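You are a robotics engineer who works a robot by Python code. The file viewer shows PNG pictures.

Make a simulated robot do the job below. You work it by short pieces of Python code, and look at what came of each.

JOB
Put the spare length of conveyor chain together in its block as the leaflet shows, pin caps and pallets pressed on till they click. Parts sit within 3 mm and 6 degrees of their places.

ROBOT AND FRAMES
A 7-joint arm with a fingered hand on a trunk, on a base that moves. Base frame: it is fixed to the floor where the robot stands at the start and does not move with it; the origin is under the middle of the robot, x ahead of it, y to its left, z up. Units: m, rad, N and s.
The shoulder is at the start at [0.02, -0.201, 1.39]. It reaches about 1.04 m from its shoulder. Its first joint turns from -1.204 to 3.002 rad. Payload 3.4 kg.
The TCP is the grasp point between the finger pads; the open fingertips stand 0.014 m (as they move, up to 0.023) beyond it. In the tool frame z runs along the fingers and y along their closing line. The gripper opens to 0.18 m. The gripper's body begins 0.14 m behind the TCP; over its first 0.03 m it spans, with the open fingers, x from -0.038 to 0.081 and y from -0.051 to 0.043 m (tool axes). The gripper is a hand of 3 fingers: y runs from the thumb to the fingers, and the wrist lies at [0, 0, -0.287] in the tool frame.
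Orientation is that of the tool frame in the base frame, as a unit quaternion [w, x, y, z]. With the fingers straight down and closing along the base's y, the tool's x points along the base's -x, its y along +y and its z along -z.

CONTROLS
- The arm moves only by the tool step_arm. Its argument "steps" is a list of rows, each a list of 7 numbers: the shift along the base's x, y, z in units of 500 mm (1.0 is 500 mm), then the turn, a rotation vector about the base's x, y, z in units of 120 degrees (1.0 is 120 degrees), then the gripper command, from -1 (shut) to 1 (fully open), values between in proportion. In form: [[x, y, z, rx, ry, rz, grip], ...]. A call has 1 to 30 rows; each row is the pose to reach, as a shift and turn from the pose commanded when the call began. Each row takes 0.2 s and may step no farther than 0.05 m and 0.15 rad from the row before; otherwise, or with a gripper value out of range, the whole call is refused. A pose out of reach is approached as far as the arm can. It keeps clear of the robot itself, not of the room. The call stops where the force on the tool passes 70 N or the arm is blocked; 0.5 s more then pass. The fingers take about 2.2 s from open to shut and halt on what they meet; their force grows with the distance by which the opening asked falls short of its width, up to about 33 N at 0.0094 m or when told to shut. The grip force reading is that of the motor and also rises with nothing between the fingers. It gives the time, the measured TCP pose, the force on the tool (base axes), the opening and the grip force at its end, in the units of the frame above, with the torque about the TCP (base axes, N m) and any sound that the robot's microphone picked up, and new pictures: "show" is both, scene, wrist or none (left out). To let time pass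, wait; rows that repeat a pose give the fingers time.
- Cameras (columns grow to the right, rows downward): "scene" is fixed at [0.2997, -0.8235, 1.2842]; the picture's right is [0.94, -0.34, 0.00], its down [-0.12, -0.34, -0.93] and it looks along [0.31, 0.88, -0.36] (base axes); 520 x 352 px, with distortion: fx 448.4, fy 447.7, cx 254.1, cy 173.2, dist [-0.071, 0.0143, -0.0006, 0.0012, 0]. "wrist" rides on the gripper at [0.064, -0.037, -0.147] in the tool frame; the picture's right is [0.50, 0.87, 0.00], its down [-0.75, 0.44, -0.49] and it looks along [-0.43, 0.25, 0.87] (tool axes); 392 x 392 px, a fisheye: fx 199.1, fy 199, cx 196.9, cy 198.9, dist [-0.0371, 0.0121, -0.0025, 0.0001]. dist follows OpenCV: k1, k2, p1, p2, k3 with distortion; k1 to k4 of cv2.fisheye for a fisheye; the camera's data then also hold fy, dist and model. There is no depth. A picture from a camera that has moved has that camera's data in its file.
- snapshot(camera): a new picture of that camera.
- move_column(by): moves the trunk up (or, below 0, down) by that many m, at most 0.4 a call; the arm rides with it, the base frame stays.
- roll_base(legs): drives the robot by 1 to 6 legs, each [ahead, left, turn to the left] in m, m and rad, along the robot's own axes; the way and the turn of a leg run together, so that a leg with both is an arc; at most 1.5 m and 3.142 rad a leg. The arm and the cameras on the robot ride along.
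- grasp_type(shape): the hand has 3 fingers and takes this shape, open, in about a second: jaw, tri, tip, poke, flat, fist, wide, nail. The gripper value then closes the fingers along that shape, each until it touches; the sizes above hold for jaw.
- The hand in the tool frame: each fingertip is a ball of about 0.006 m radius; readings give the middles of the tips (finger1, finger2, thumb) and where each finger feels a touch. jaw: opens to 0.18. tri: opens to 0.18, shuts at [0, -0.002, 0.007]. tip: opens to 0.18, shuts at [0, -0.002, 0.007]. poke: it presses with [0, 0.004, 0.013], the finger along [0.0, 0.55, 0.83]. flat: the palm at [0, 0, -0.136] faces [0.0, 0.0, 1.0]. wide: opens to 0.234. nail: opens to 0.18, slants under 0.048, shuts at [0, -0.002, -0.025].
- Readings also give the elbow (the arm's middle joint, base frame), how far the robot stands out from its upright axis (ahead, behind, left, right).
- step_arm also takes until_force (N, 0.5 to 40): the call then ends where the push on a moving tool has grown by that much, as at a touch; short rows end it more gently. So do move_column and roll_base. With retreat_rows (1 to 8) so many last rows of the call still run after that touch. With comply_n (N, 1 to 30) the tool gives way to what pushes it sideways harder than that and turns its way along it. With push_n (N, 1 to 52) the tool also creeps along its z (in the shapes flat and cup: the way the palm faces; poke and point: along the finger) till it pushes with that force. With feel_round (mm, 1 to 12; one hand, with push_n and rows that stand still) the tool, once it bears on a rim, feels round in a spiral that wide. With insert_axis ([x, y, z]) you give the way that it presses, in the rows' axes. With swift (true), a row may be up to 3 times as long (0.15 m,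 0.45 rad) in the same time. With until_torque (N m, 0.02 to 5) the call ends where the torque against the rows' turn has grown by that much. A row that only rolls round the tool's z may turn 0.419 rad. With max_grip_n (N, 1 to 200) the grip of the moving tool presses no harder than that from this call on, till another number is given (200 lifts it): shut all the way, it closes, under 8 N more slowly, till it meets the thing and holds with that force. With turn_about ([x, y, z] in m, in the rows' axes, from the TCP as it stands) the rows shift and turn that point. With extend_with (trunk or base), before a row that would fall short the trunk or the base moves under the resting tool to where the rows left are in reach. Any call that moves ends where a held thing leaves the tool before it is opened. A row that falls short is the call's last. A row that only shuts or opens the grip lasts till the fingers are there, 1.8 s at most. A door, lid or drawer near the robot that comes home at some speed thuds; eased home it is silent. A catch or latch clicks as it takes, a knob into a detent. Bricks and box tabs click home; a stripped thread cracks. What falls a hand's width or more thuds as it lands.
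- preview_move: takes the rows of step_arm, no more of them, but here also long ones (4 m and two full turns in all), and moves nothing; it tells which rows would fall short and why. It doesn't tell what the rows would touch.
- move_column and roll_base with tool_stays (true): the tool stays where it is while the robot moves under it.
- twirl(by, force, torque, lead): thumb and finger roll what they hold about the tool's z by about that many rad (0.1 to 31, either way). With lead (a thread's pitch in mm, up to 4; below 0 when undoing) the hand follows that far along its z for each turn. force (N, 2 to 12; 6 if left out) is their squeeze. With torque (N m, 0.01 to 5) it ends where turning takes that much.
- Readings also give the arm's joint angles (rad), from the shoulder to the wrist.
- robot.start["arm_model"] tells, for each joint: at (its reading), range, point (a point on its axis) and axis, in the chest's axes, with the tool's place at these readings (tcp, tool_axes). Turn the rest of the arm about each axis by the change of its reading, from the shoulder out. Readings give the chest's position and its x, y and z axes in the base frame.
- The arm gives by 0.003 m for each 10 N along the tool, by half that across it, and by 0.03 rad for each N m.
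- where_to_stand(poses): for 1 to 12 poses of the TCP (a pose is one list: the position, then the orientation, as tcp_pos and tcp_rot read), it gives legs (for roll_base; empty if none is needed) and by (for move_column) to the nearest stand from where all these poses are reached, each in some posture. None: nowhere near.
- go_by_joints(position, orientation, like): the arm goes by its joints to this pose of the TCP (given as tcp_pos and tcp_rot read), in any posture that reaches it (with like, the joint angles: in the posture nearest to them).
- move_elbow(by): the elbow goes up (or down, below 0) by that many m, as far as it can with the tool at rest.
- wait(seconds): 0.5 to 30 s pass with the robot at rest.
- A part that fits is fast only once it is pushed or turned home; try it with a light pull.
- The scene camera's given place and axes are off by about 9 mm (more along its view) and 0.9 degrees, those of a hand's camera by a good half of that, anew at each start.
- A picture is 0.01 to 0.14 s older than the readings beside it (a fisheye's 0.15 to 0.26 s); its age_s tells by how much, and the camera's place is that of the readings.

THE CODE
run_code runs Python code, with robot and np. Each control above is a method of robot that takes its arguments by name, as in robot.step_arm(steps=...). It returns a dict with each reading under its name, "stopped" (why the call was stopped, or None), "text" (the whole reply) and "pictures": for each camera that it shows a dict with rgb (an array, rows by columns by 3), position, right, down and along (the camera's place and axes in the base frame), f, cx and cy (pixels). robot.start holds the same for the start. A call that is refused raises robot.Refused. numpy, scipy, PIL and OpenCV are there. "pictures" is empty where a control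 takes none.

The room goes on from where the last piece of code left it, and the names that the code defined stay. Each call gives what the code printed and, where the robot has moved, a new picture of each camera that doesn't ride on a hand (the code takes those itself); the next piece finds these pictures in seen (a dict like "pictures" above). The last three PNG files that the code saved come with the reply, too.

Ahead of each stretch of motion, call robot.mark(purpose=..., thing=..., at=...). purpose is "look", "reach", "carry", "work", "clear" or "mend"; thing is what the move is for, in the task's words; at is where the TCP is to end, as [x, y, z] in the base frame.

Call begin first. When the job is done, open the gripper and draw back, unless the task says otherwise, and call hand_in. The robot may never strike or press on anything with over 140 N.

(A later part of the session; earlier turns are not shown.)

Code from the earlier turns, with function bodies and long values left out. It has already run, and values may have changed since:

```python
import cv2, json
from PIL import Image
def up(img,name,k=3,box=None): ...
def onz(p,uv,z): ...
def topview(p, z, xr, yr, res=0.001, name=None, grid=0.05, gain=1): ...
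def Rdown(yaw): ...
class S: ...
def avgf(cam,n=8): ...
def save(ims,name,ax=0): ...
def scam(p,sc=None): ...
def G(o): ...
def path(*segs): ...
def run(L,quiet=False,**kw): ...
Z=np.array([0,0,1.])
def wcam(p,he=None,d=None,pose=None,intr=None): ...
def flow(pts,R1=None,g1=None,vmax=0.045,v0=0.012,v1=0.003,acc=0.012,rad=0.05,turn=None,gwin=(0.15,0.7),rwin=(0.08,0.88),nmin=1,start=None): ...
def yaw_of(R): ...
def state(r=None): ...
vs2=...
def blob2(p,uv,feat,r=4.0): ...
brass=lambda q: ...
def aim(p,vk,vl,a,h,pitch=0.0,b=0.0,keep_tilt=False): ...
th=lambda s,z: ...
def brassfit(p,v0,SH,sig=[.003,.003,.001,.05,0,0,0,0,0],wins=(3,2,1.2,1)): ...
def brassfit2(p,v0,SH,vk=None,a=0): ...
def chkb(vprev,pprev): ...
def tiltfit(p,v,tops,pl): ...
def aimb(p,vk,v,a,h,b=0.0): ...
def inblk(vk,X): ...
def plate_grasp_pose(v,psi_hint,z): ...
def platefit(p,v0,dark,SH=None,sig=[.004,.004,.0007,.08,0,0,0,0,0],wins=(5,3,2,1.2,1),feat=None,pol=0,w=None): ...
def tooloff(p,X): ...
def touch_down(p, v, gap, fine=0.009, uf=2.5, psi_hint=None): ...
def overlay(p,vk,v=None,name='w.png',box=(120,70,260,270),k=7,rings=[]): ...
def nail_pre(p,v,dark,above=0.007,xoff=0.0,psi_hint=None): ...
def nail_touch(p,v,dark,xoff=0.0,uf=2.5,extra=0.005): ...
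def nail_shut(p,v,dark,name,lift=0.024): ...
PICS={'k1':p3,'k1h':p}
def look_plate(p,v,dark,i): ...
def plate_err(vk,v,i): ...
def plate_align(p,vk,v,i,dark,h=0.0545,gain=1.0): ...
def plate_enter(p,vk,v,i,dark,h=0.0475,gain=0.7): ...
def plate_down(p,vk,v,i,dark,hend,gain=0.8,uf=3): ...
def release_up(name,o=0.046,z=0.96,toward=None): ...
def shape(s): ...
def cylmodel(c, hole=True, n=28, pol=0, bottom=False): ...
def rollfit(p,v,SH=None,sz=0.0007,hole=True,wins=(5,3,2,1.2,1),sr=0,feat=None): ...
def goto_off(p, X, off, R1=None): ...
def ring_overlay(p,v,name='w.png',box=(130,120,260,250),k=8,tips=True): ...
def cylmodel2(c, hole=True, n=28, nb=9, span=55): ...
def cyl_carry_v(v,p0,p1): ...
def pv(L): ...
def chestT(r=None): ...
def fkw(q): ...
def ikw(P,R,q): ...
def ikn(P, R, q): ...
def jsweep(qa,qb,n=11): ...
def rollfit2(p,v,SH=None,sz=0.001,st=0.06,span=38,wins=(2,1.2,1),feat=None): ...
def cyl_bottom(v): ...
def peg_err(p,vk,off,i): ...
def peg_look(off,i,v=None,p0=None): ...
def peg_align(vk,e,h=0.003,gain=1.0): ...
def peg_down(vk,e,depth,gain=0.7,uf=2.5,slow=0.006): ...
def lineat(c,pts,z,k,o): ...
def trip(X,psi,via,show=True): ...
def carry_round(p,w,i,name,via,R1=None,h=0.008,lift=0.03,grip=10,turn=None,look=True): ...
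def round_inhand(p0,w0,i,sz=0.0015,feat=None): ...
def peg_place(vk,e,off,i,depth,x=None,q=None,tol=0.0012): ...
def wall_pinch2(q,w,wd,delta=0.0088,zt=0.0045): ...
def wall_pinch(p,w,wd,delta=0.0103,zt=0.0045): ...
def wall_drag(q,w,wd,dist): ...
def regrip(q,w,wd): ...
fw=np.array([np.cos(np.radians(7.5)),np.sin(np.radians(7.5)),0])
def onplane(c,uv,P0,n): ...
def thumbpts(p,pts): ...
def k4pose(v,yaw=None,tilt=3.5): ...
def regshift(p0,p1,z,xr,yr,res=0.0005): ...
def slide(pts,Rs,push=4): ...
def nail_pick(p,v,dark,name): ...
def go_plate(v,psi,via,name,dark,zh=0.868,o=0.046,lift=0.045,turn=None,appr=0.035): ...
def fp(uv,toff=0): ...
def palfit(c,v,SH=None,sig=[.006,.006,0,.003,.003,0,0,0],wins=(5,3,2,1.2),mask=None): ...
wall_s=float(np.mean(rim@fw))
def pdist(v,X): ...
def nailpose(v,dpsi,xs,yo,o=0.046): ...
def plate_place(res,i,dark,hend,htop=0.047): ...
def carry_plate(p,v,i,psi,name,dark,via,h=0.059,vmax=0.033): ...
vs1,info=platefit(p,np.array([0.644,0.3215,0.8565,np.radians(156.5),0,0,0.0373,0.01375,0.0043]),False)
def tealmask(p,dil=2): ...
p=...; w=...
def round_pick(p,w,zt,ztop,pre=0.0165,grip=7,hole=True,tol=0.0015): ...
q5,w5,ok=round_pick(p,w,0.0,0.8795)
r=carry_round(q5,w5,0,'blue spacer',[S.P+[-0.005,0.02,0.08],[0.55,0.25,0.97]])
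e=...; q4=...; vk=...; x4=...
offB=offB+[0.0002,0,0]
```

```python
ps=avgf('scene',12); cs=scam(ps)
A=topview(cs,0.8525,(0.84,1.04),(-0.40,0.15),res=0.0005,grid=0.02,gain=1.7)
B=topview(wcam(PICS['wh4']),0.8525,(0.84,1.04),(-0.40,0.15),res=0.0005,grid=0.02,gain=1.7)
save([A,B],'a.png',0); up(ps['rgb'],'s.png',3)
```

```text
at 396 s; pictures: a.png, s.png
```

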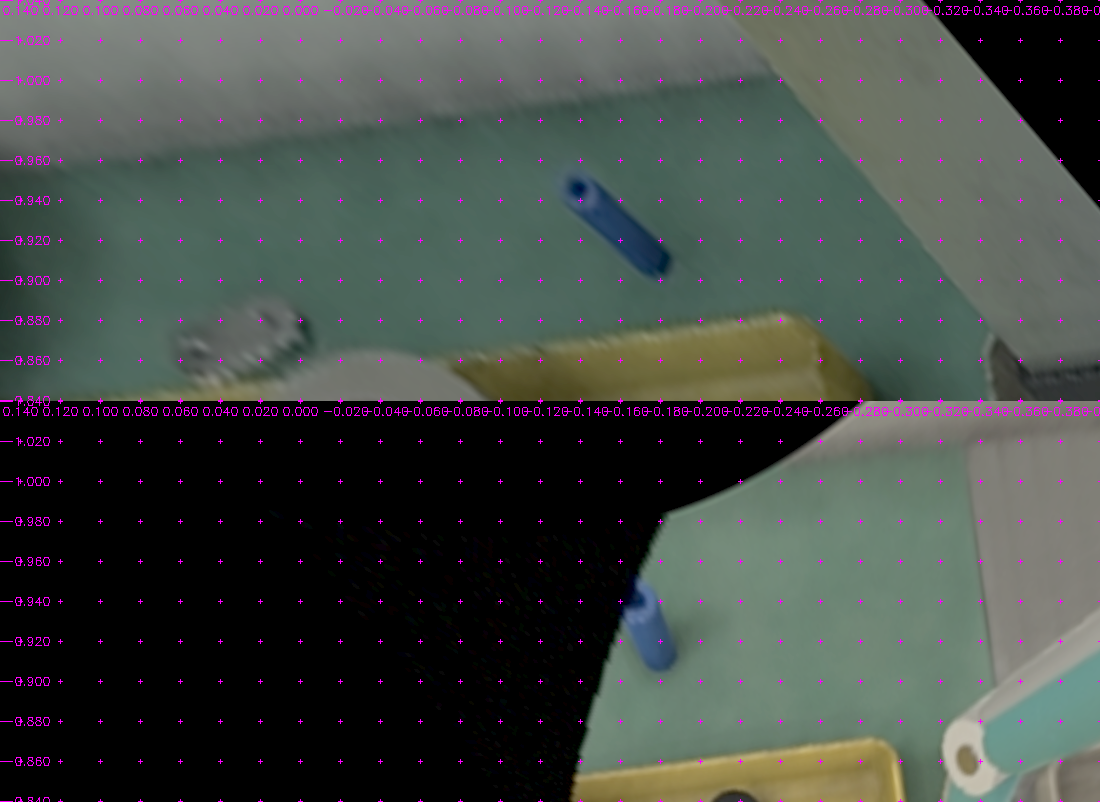

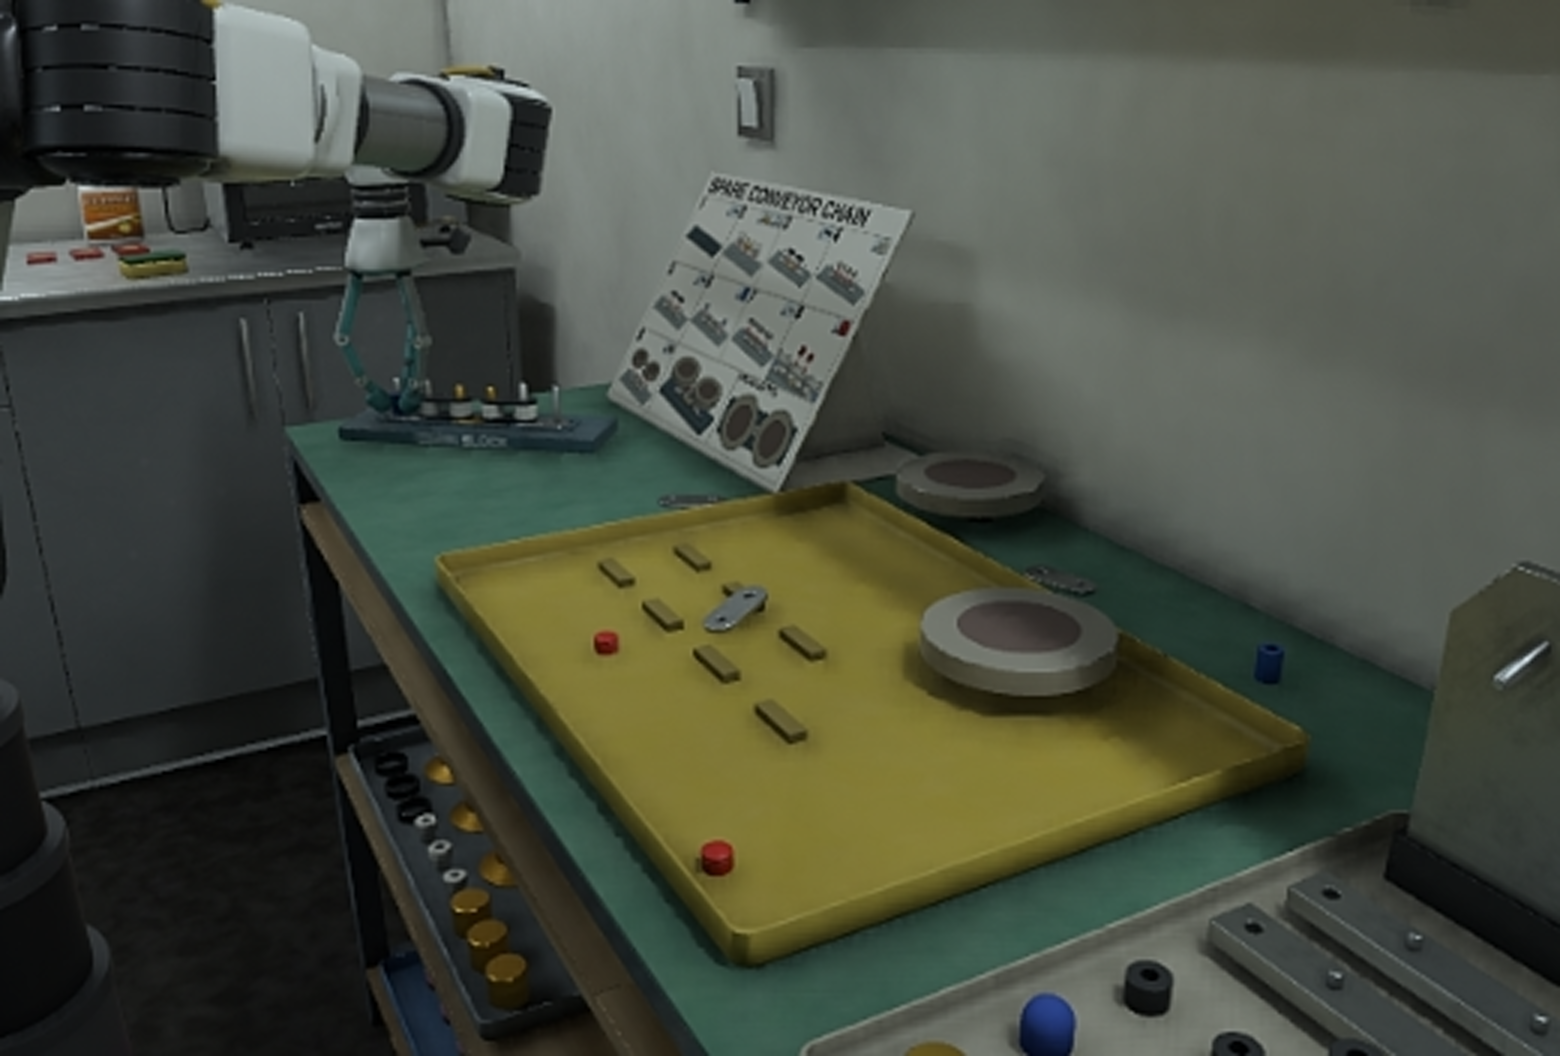

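```python
ps=avgf('scene',8); pw=avgf('wrist',6)
Image.fromarray(cv2.resize(ps['rgb'],None,fx=3,fy=3,interpolation=cv2.INTER_CUBIC)).save('s.png')
Image.fromarray(cv2.resize(pw['rgb'],None,fx=3,fy=3,interpolation=cv2.INTER_CUBIC)).save('w.png')
state(); print(S.P,S.g,np.degrees(yaw_of(S.R)))
```

```text
t 396.1 elbow [0.468, 0.3141, 1.1987] q [1.405, 0.375, -1.381, 0.897, -1.789, 1.548, 0.627] tips [[0.0103, 0.0073, 0.0075], [-0.0106, 0.0067, 0.0065], [0.0, -0.0116, 0.0064]]
[0.4083 0.6722 0.8922] -1.0 148.29565803397173
at 396 s; pictures: s.png, w.png
```

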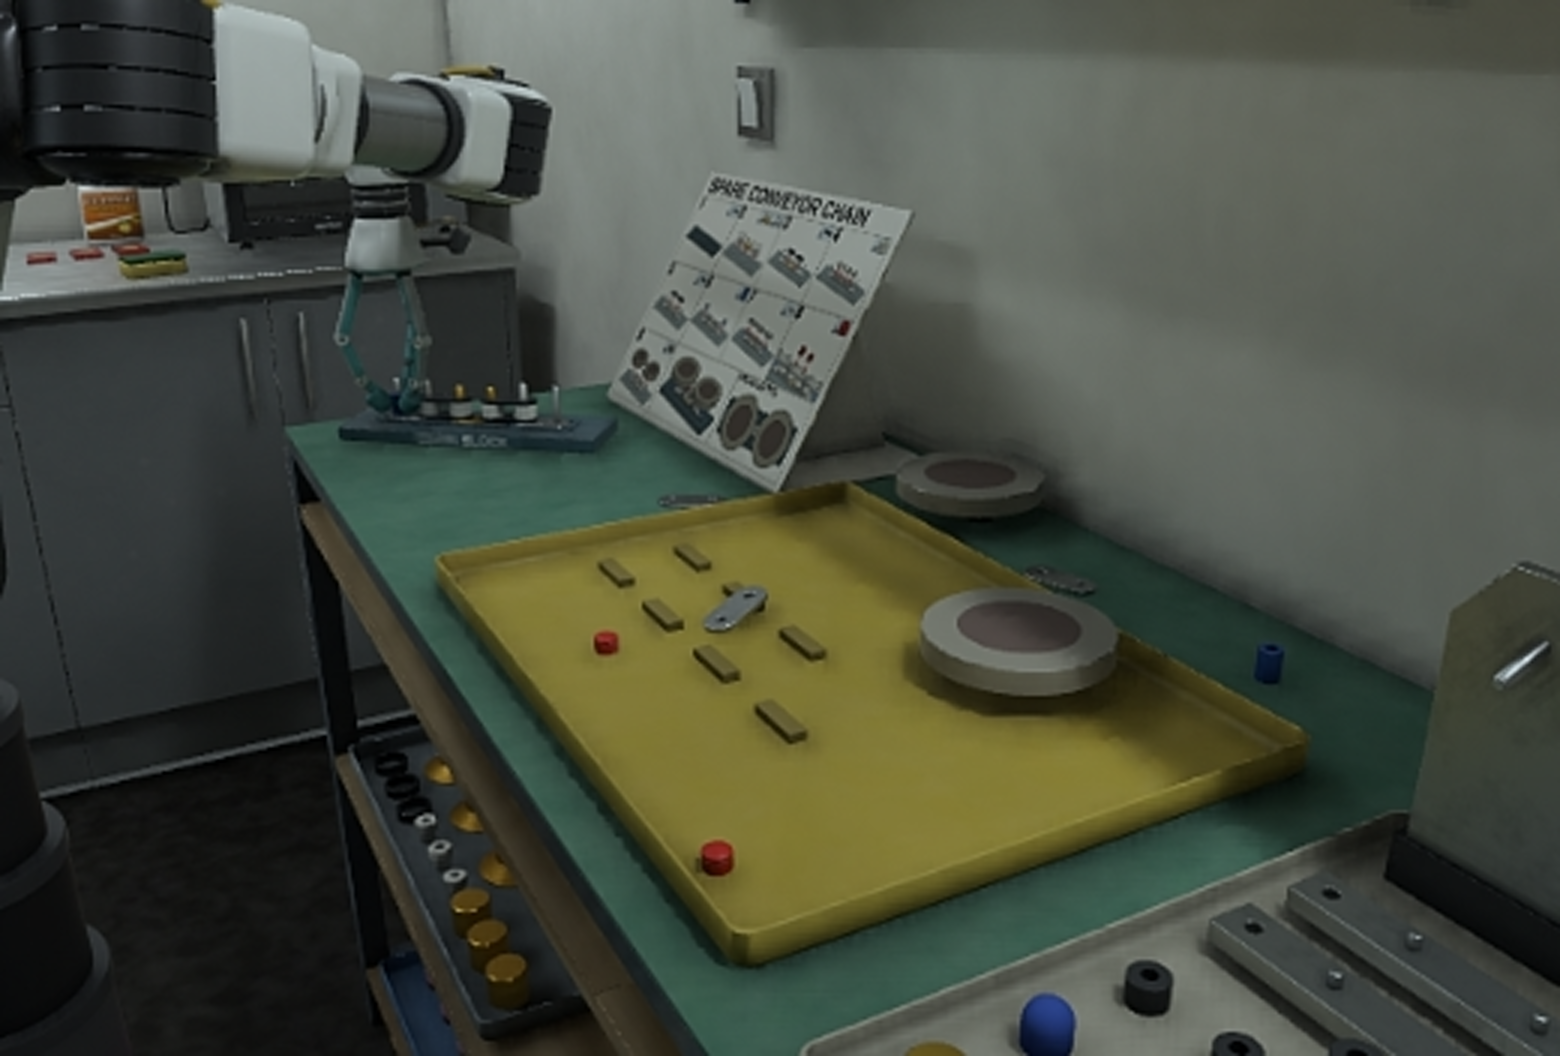

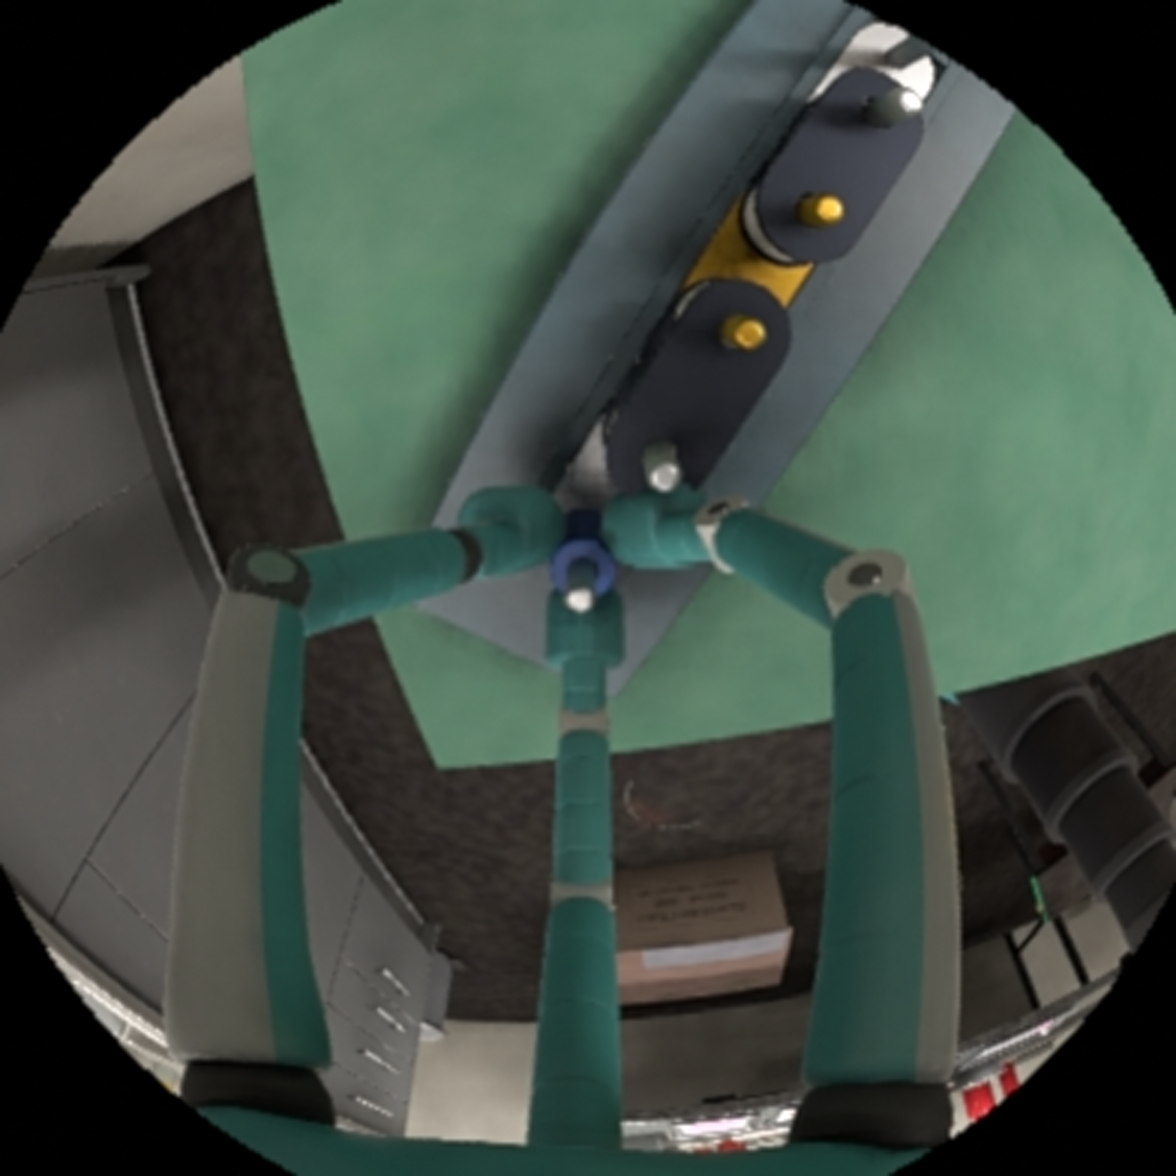

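```python
wb2=np.array([0.9094,-0.180,0.877,0.0088,0.0042,0.024,0,0])
R37=Rdown(np.radians(37.5))
st=(S.P+Z*0.05,S.R,G(0.024))
L0=[(S.P+Z*0.008,S.R,G(0.024)),(S.P+Z*0.026,S.R,G(0.024)),st]
Pg=np.array([0.880,-0.180,0.912])
L1=flow([np.array([0.44,0.60,0.965]),np.array([0.60,0.10,0.95]),np.array([0.80,-0.17,0.928]),Pg],R37,G(0.026),vmax=0.048,v0=0.025,rad=0.12,turn=np.radians(37.5)-yaw_of(S.R),start=st,rwin=(0.1,0.8))
print(len(L1),pv(L0+L1))
print(pv(L0+L1+[(np.array([0.9094,-0.18,0.877]),R37,G(0.026))]))
```

```text
25 (True, 'every row is in reach')
(True, 'every row is in reach')
at 396 s; pictures: scene
```

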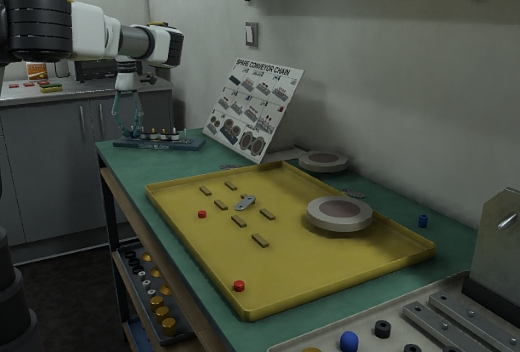

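```python
release_up('blue spacer',0.024)
robot.mark(purpose='reach',thing='blue spacer',at=[0.909,-0.18,0.877])
r=run(L0+L1+[L1[-1]]); state()
p=avgf('wrist',6); ps=avgf('scene',6)
Image.fromarray(cv2.resize(ps['rgb'],None,fx=3,fy=3,interpolation=cv2.INTER_CUBIC)).save('s.png')
Image.fromarray(cv2.resize(p['rgb'],None,fx=3,fy=3,interpolation=cv2.INTER_CUBIC)).save('w.png')
```

```text
{'stopped': None, 'tcp_pos': [0.8805, -0.183, 0.9114], 'ft_force': [1.0, 0.1, 0.6], 'opening': 0.0255, 'finger_force': 0.1}
   joints allow a turn about the tool's z of : [2.094, -3.84]
t 404.4 elbow [0.522, -0.1974, 1.2762] q [1.344, 1.859, -1.77, 0.724, -1.189, 1.332, 0.864] tips [[0.0162, 0.0087, 0.0085], [-0.017, 0.0099, 0.0071], [-0.0007, -0.019, 0.0061]]
at 404 s; pictures: scene, s.png, w.png
```

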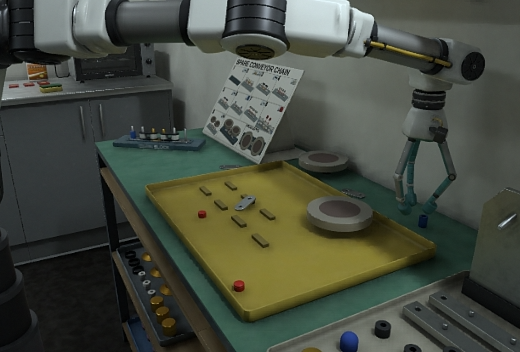

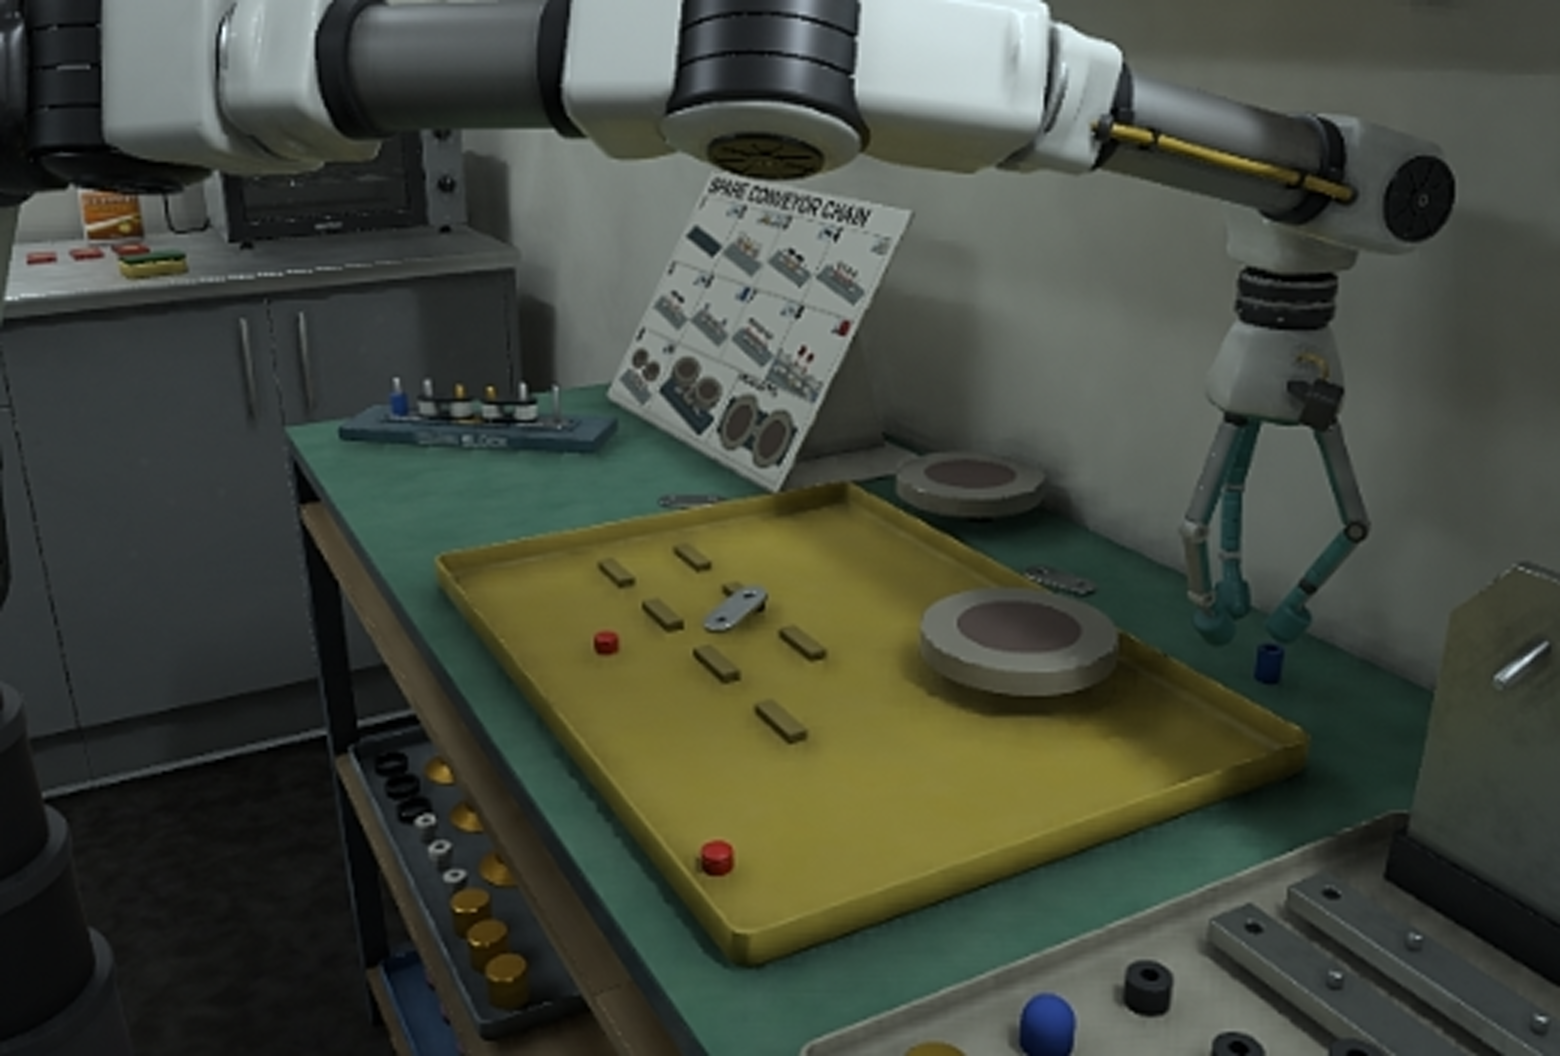

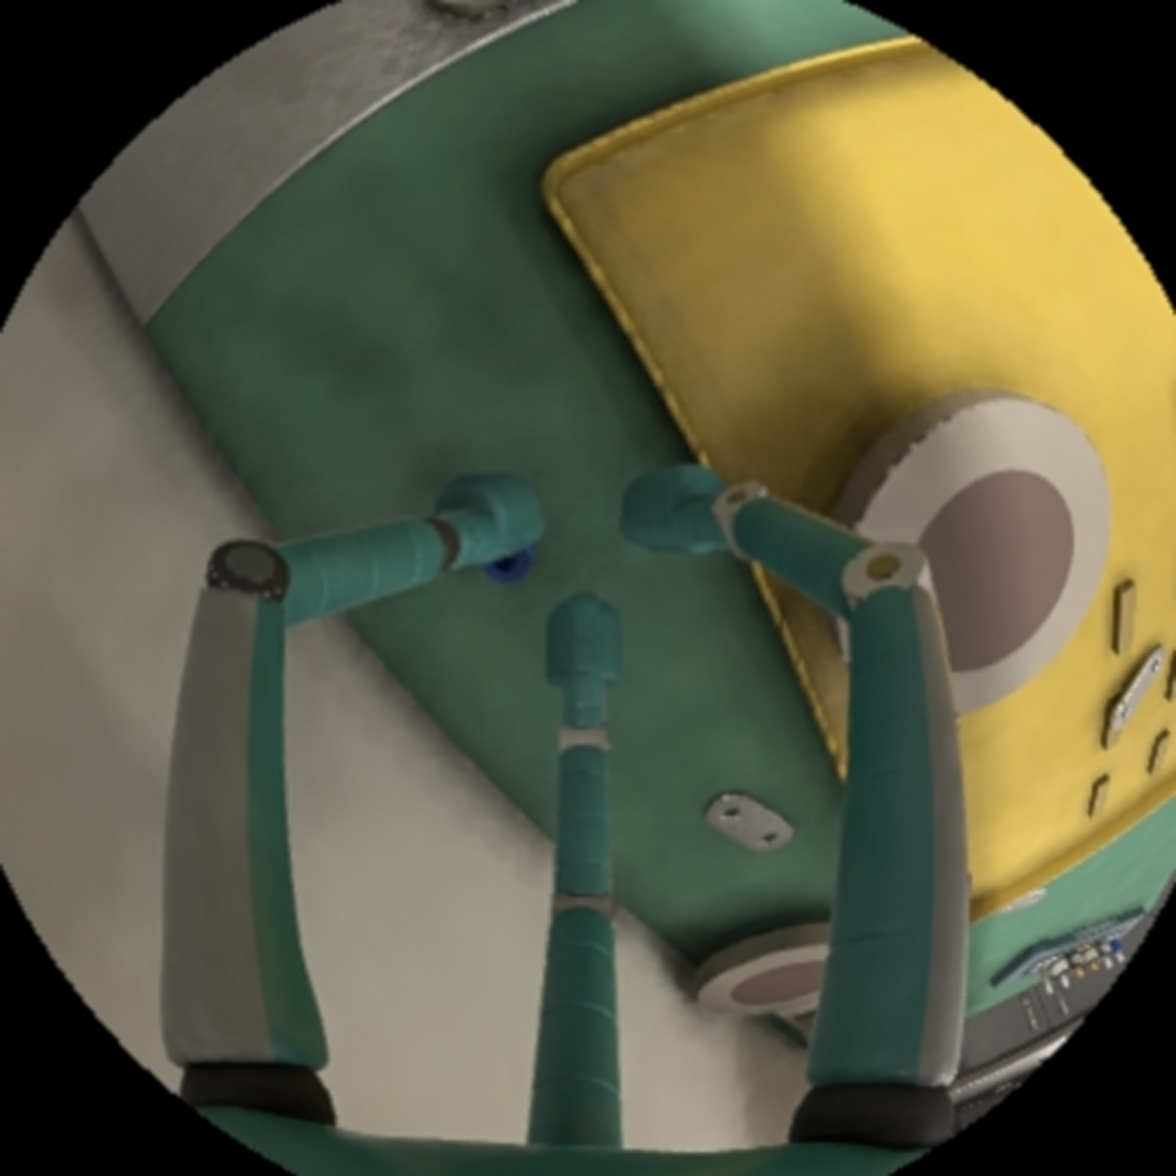

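```python
PICS['b2']=p
w,info=rollfit(p,wb2,sz=0.0005,wins=(6,3,2,1.2,1)); print(w.round(4),info,tooloff(p,w[:3]).round(4))
ring_overlay(p,w)
```

```text
[ 0.9081 -0.1812  0.877   0.0088  0.0042  0.024   0.      0.    ] {'n': 6, 'N': 42, 'med': 0.24, 'inl': 0.83, 'bias': -0.01} [-0.0226 -0.0165  0.0351]
at 404 s; pictures: w.png
```

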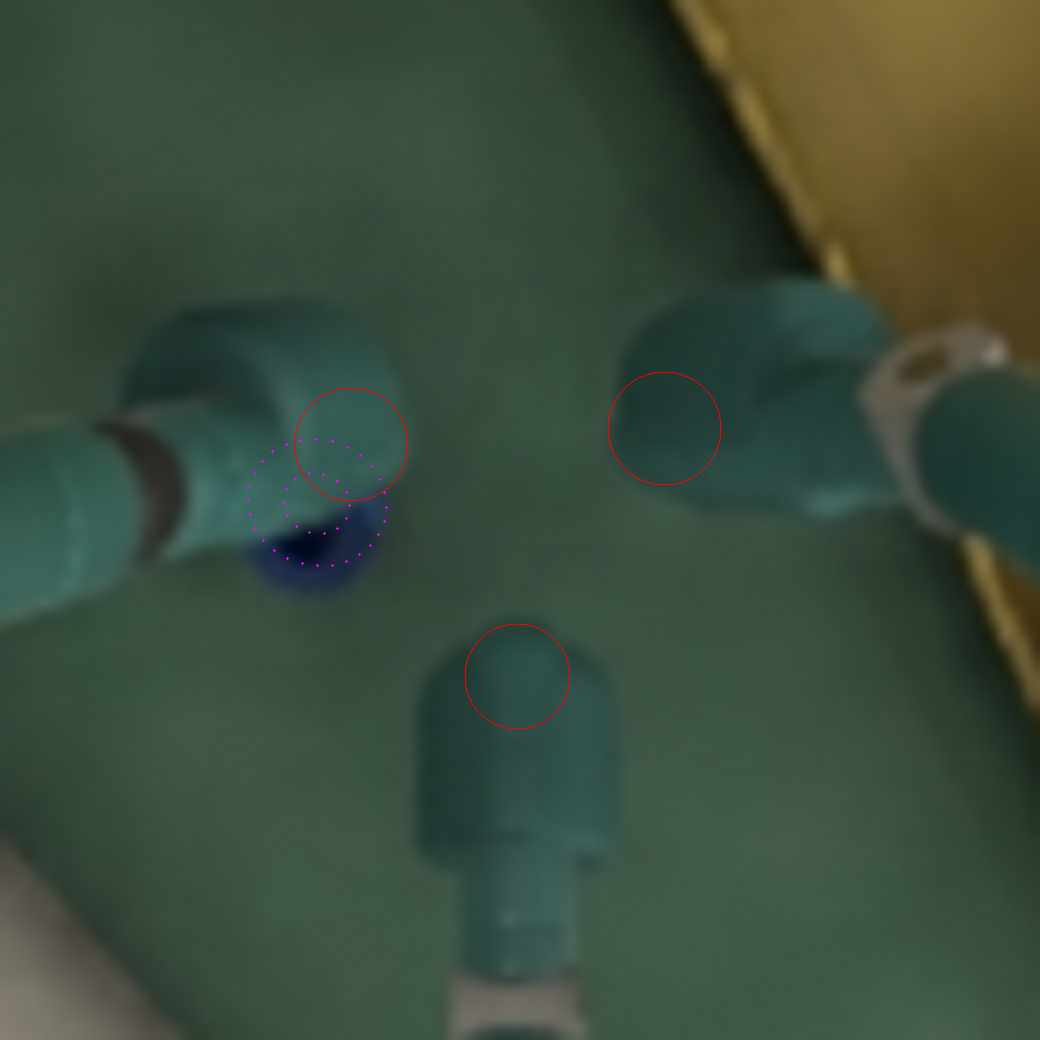

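```python
X=onz(wcam(p),np.array([168.6,186.3]),0.8765); print(X)
w=wb2.copy(); w[:3]=X
P1=goto_off(p,X,[0,0,0.022])
r=run(path((S.P+(P1-S.P)*np.array([0.6,0.6,0.2]),S.R,None,2),(P1,S.R,None,2),(P1,S.R,None,1)))
p=avgf('wrist',8); w,info=rollfit(p,w,sz=0.0005,wins=(6,3,2,1.2,1)); print(w.round(4),info,tooloff(p,w[:3]).round(4))
ring_overlay(p,w)
```

```text
[ 0.9106 -0.1774  0.8765]
{'stopped': None, 'tcp_pos': [0.9171, -0.1791, 0.8965], 'ft_force': [-0.1, -0.4, -0.4], 'opening': 0.0255, 'finger_force': 0.1}
   joints allow a turn about the tool's z of : [2.269, -3.665]
[ 0.9131 -0.1774  0.8762  0.0088  0.0042  0.024   0.      0.    ] {'n': 39, 'N': 42, 'med': 0.16, 'inl': 0.79, 'bias': -0.03} [0.0022 0.0019 0.0209]
at 406 s; pictures: scene, w.png
```

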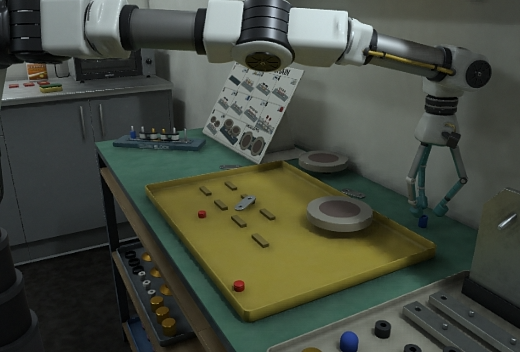

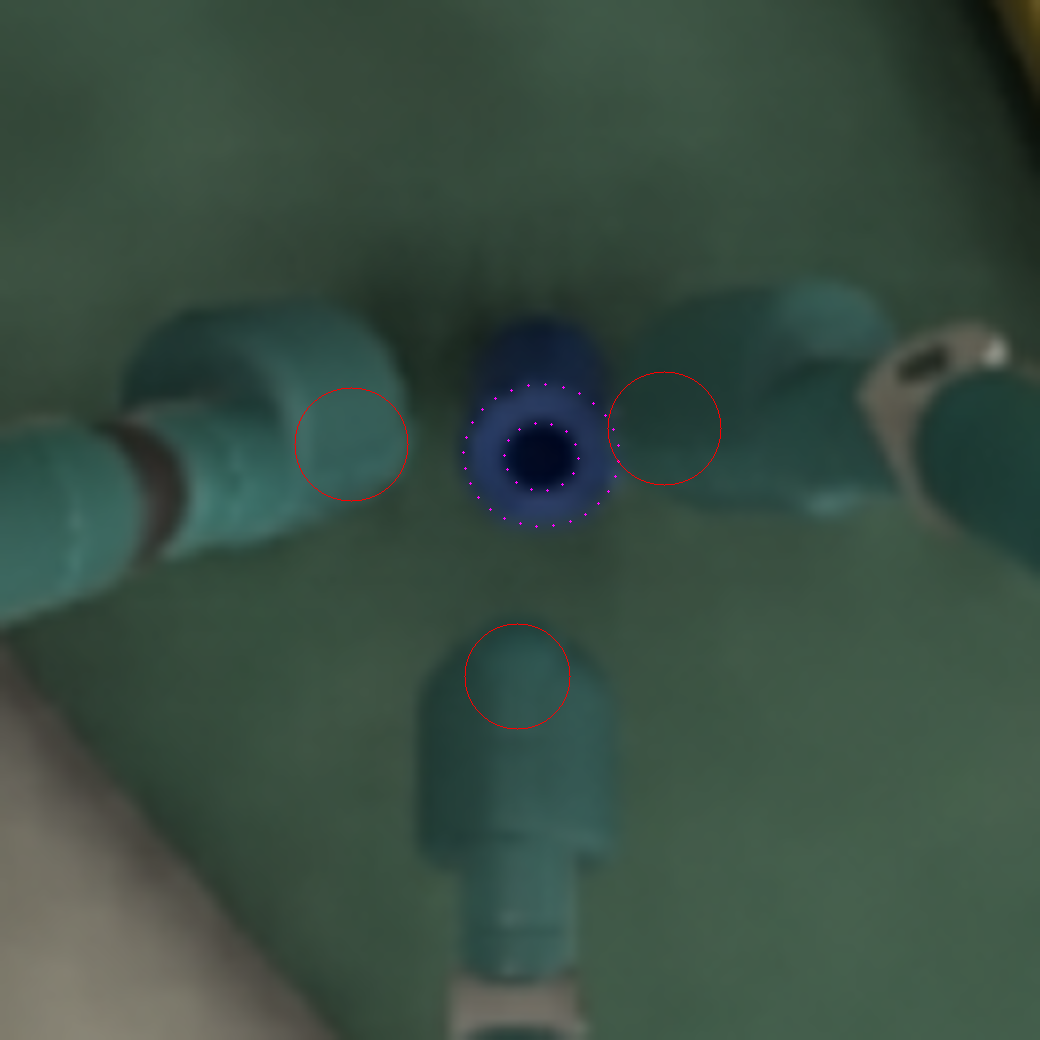

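```python
p2,w2,ok=round_pick(p,w,0.0,0.8765); print(ok)
```

```text
above [-0.0001 -0.0009  0.0185] {'n': 38, 'N': 42, 'med': 0.15, 'inl': 0.92, 'bias': 0.05}
down [ 0.0002  0.0008 -0.0016] {'n': 42, 'N': 42, 'med': 0.19, 'inl': 0.95, 'bias': 0.06} None None
{'stopped': None, 'tcp_pos': [0.9121, -0.1789, 0.874], 'ft_force': [0.5, 0.8, -0.4], 'opening': 0.015, 'finger_force': 6.7}
   mean force : [0.24, 0.03, 0.35]
   touch : [[0.0071, 0.0042, 0.0068], [-0.0088, 0.0046, 0.0067], [0.0011, -0.0077, 0.0075]]
   joints allow a turn about the tool's z of : [2.269, -3.665]
held [-0.0004  0.0008 -0.0016] {'n': 37, 'N': 42, 'med': 0.21, 'inl': 0.95, 'bias': 0.01} [[0.011, 0.0062, 0.0073], [-0.0128, 0.0067, 0.0072], [0.0009, -0.0117, 0.006]]
True
at 409 s; pictures: scene, w.png
```

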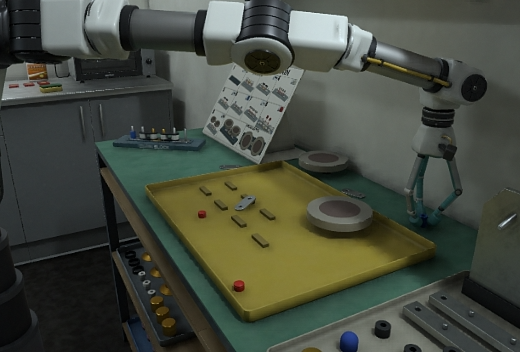

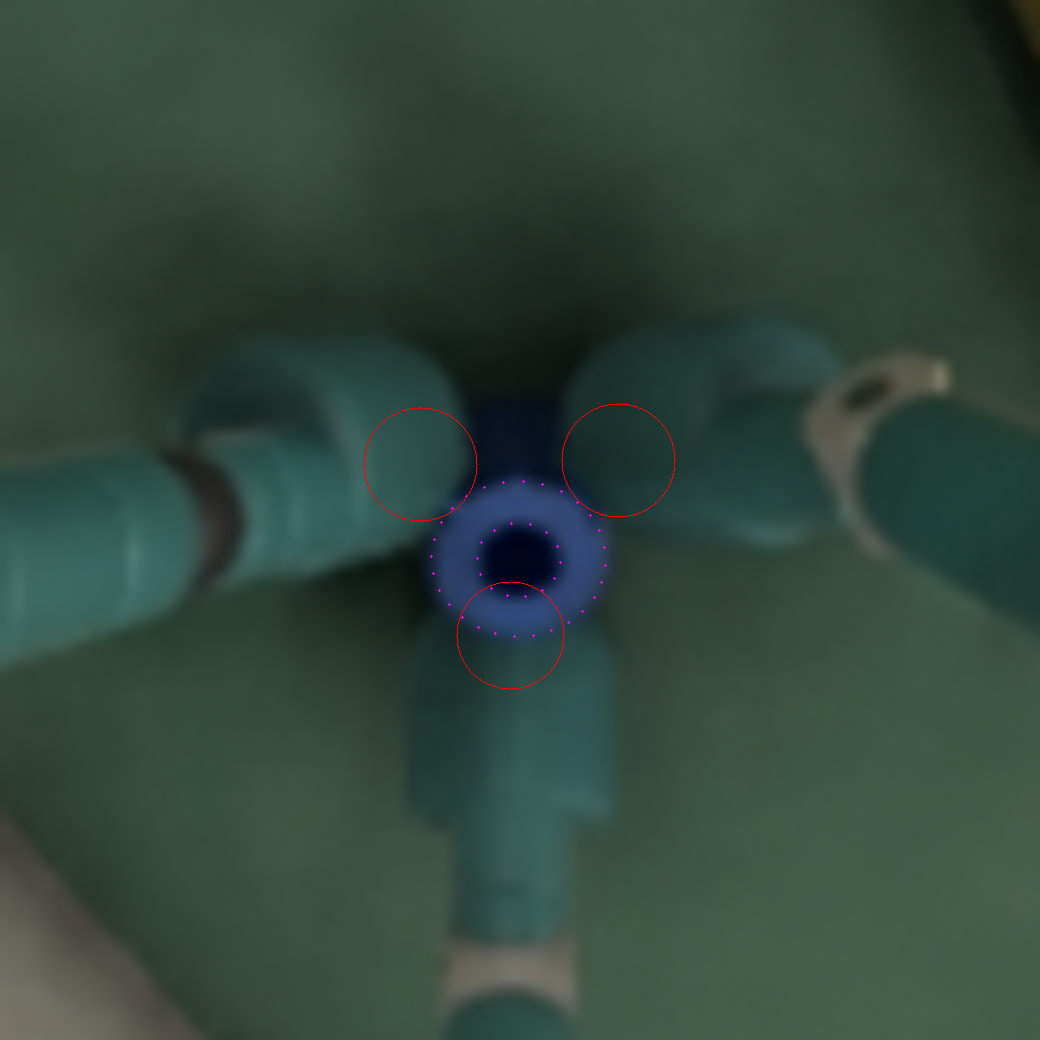

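```python
R170=Rdown(np.radians(170))
r=carry_round(p2,w2,5,'blue spacer',[[0.86,-0.17,0.925],[0.74,-0.05,0.95],[0.58,0.35,0.975]],R1=R170,lift=0.032,turn=np.radians(170)-yaw_of(S.R))
state()
if r is not None and not r['stopped']:
    q4,vk,x4,offB,e=round_inhand(p2,w2,5,sz=0.0005)
```

```text
{'stopped': None, 'tcp_pos': [0.5688, 0.5716, 0.9485], 'ft_force': [0.0, 0.1, -0.7], 'opening': 0.0148, 'finger_force': 9.7}
   mean force : [0.36, 0.05, -0.08]
   touch : [[0.0086, 0.005, 0.0067], [-0.0068, 0.0055, 0.0073], [0.0012, -0.0078, 0.0058]]
   joints allow a turn about the tool's z of : [2.967, -2.967]
t 416.1 elbow [0.5491, 0.2129, 1.221] q [1.436, 0.721, -1.311, 1.054, -1.758, 1.639, 0.049] tips [[0.011, 0.0062, 0.0073], [-0.0109, 0.0062, 0.0062], [0.0009, -0.0117, 0.006]]
top [ 0.0006  0.0006 -0.0018] bottom [-0.0002  0.0005  0.0222] tilt [0.8 1.9] {'n': 57, 'N': 65, 'med': 0.13, 'inl': 0.88, 'bias': 0.02} touch centre [0.001  0.0009 0.0066]
err [-4.72 -0.61 10.89]
at 416 s; pictures: scene, f.png, w.png
```

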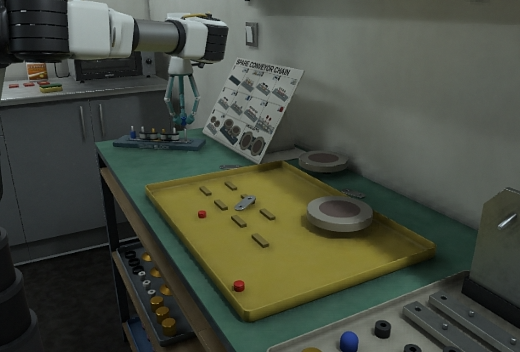

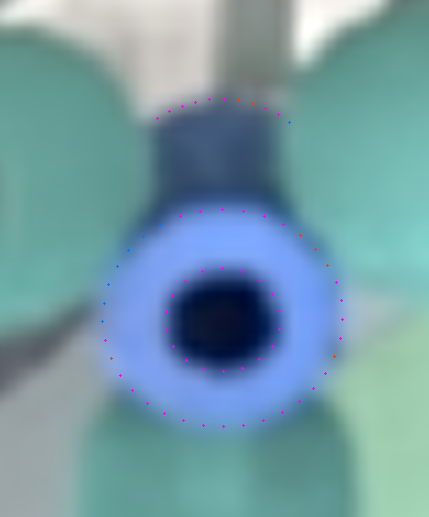

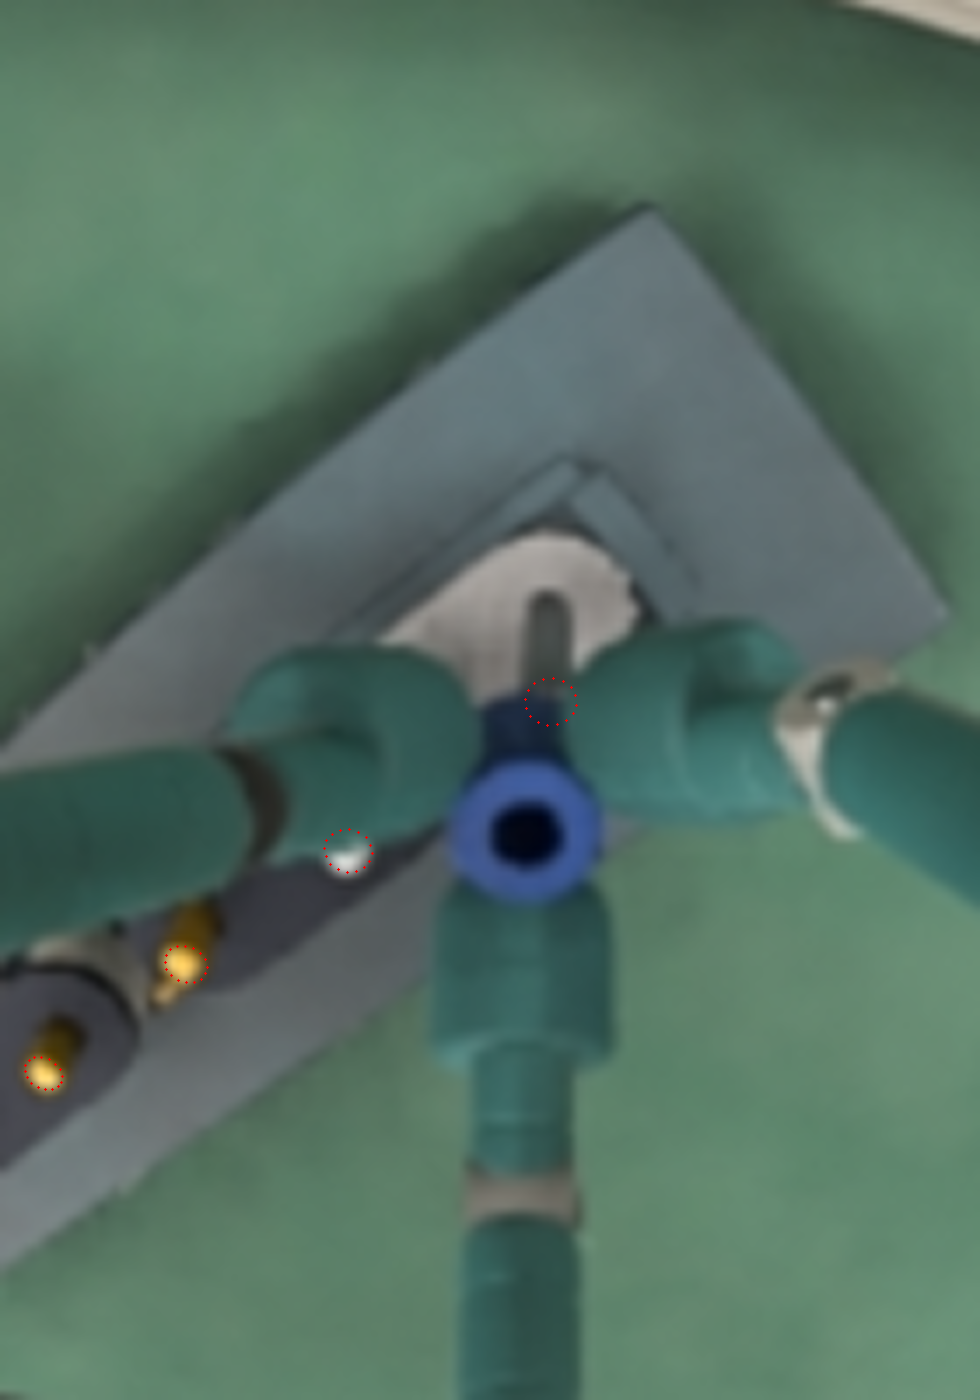

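```python
offB2=offB*0.6+0.4*np.array([0.0008,0.0007,0.0222])
e=peg_err(q4,vk,offB2,5)
res=peg_place(vk,e,offB2,5,0.0455,x4,q4,tol=0.0009)
```

```text
err mm [ 0.11 -0.65  4.09]
{'stopped': "stopped in row 14: the force on the tool changed by as much as was asked; the commanded pose now lies on the row's line, as far along as the tool got", 'tcp_pos': [0.5708, 0.5708, 0.8952], 'ft_force': [0.9, -1.0, 0.2], 'opening': 0.0143, 'finger_force': 10.2}
   touch : [[0.0069, 0.0039, 0.0076], [-0.0072, 0.0047, 0.0074], [0.0014, -0.0085, 0.0073]]
   joints allow a turn about the tool's z of : [2.967, -2.967]
   stopped in row 14 : the force on the tool changed by as much as was asked; the commanded pose now lies on the row's line, as far along as the tool got
err mm [  0.29  -0.43 -43.39]
top in hand [-0.0004  0.0002 -0.0016]
at 420 s; pictures: scene, w.png
```

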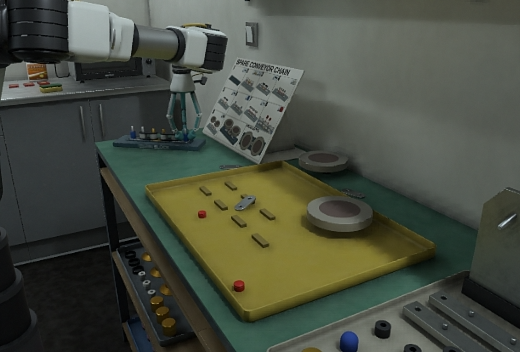

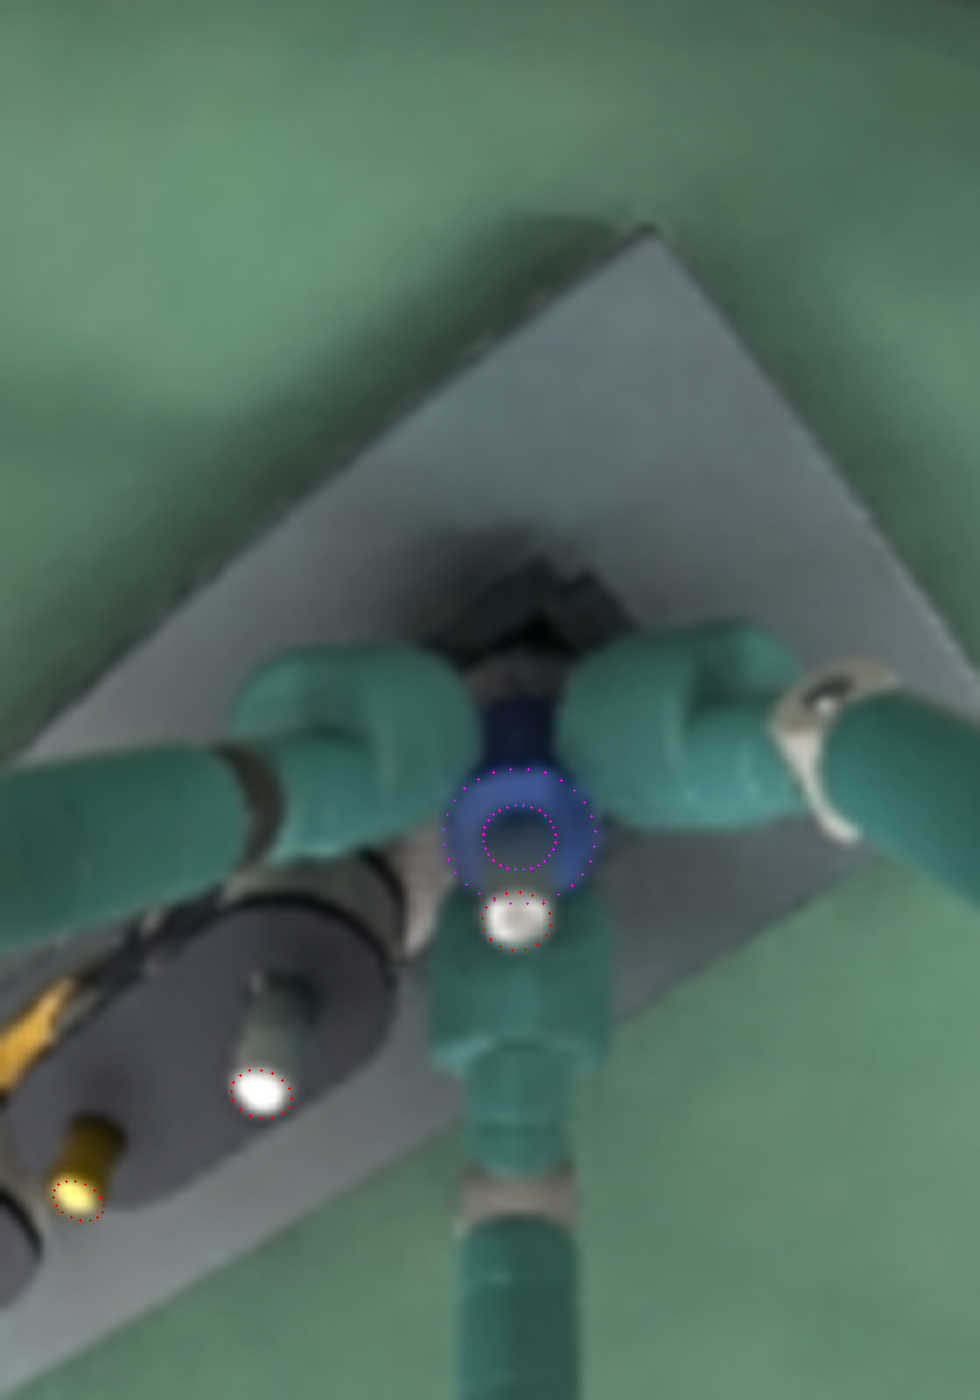

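```python
print(vs1,vs2,fw,wall_s)
pb=PICS['b2']; c=wcam(pb)
a=topview(c,0.8565,(0.76,1.02),(-0.12,0.16),res=0.0003,grid=0.02,gain=1.3)
save([a],'t.png')
```

```text
[0.6444 0.3205 0.8568 2.7322 0.     0.     0.0373 0.0138 0.0043] [0.8667 0.0252 0.8564 1.9967 0.     0.     0.0373 0.0138 0.0043] [0.9914 0.1305 0.    ] 0.8052872723937713
at 420 s; pictures: t.png
```

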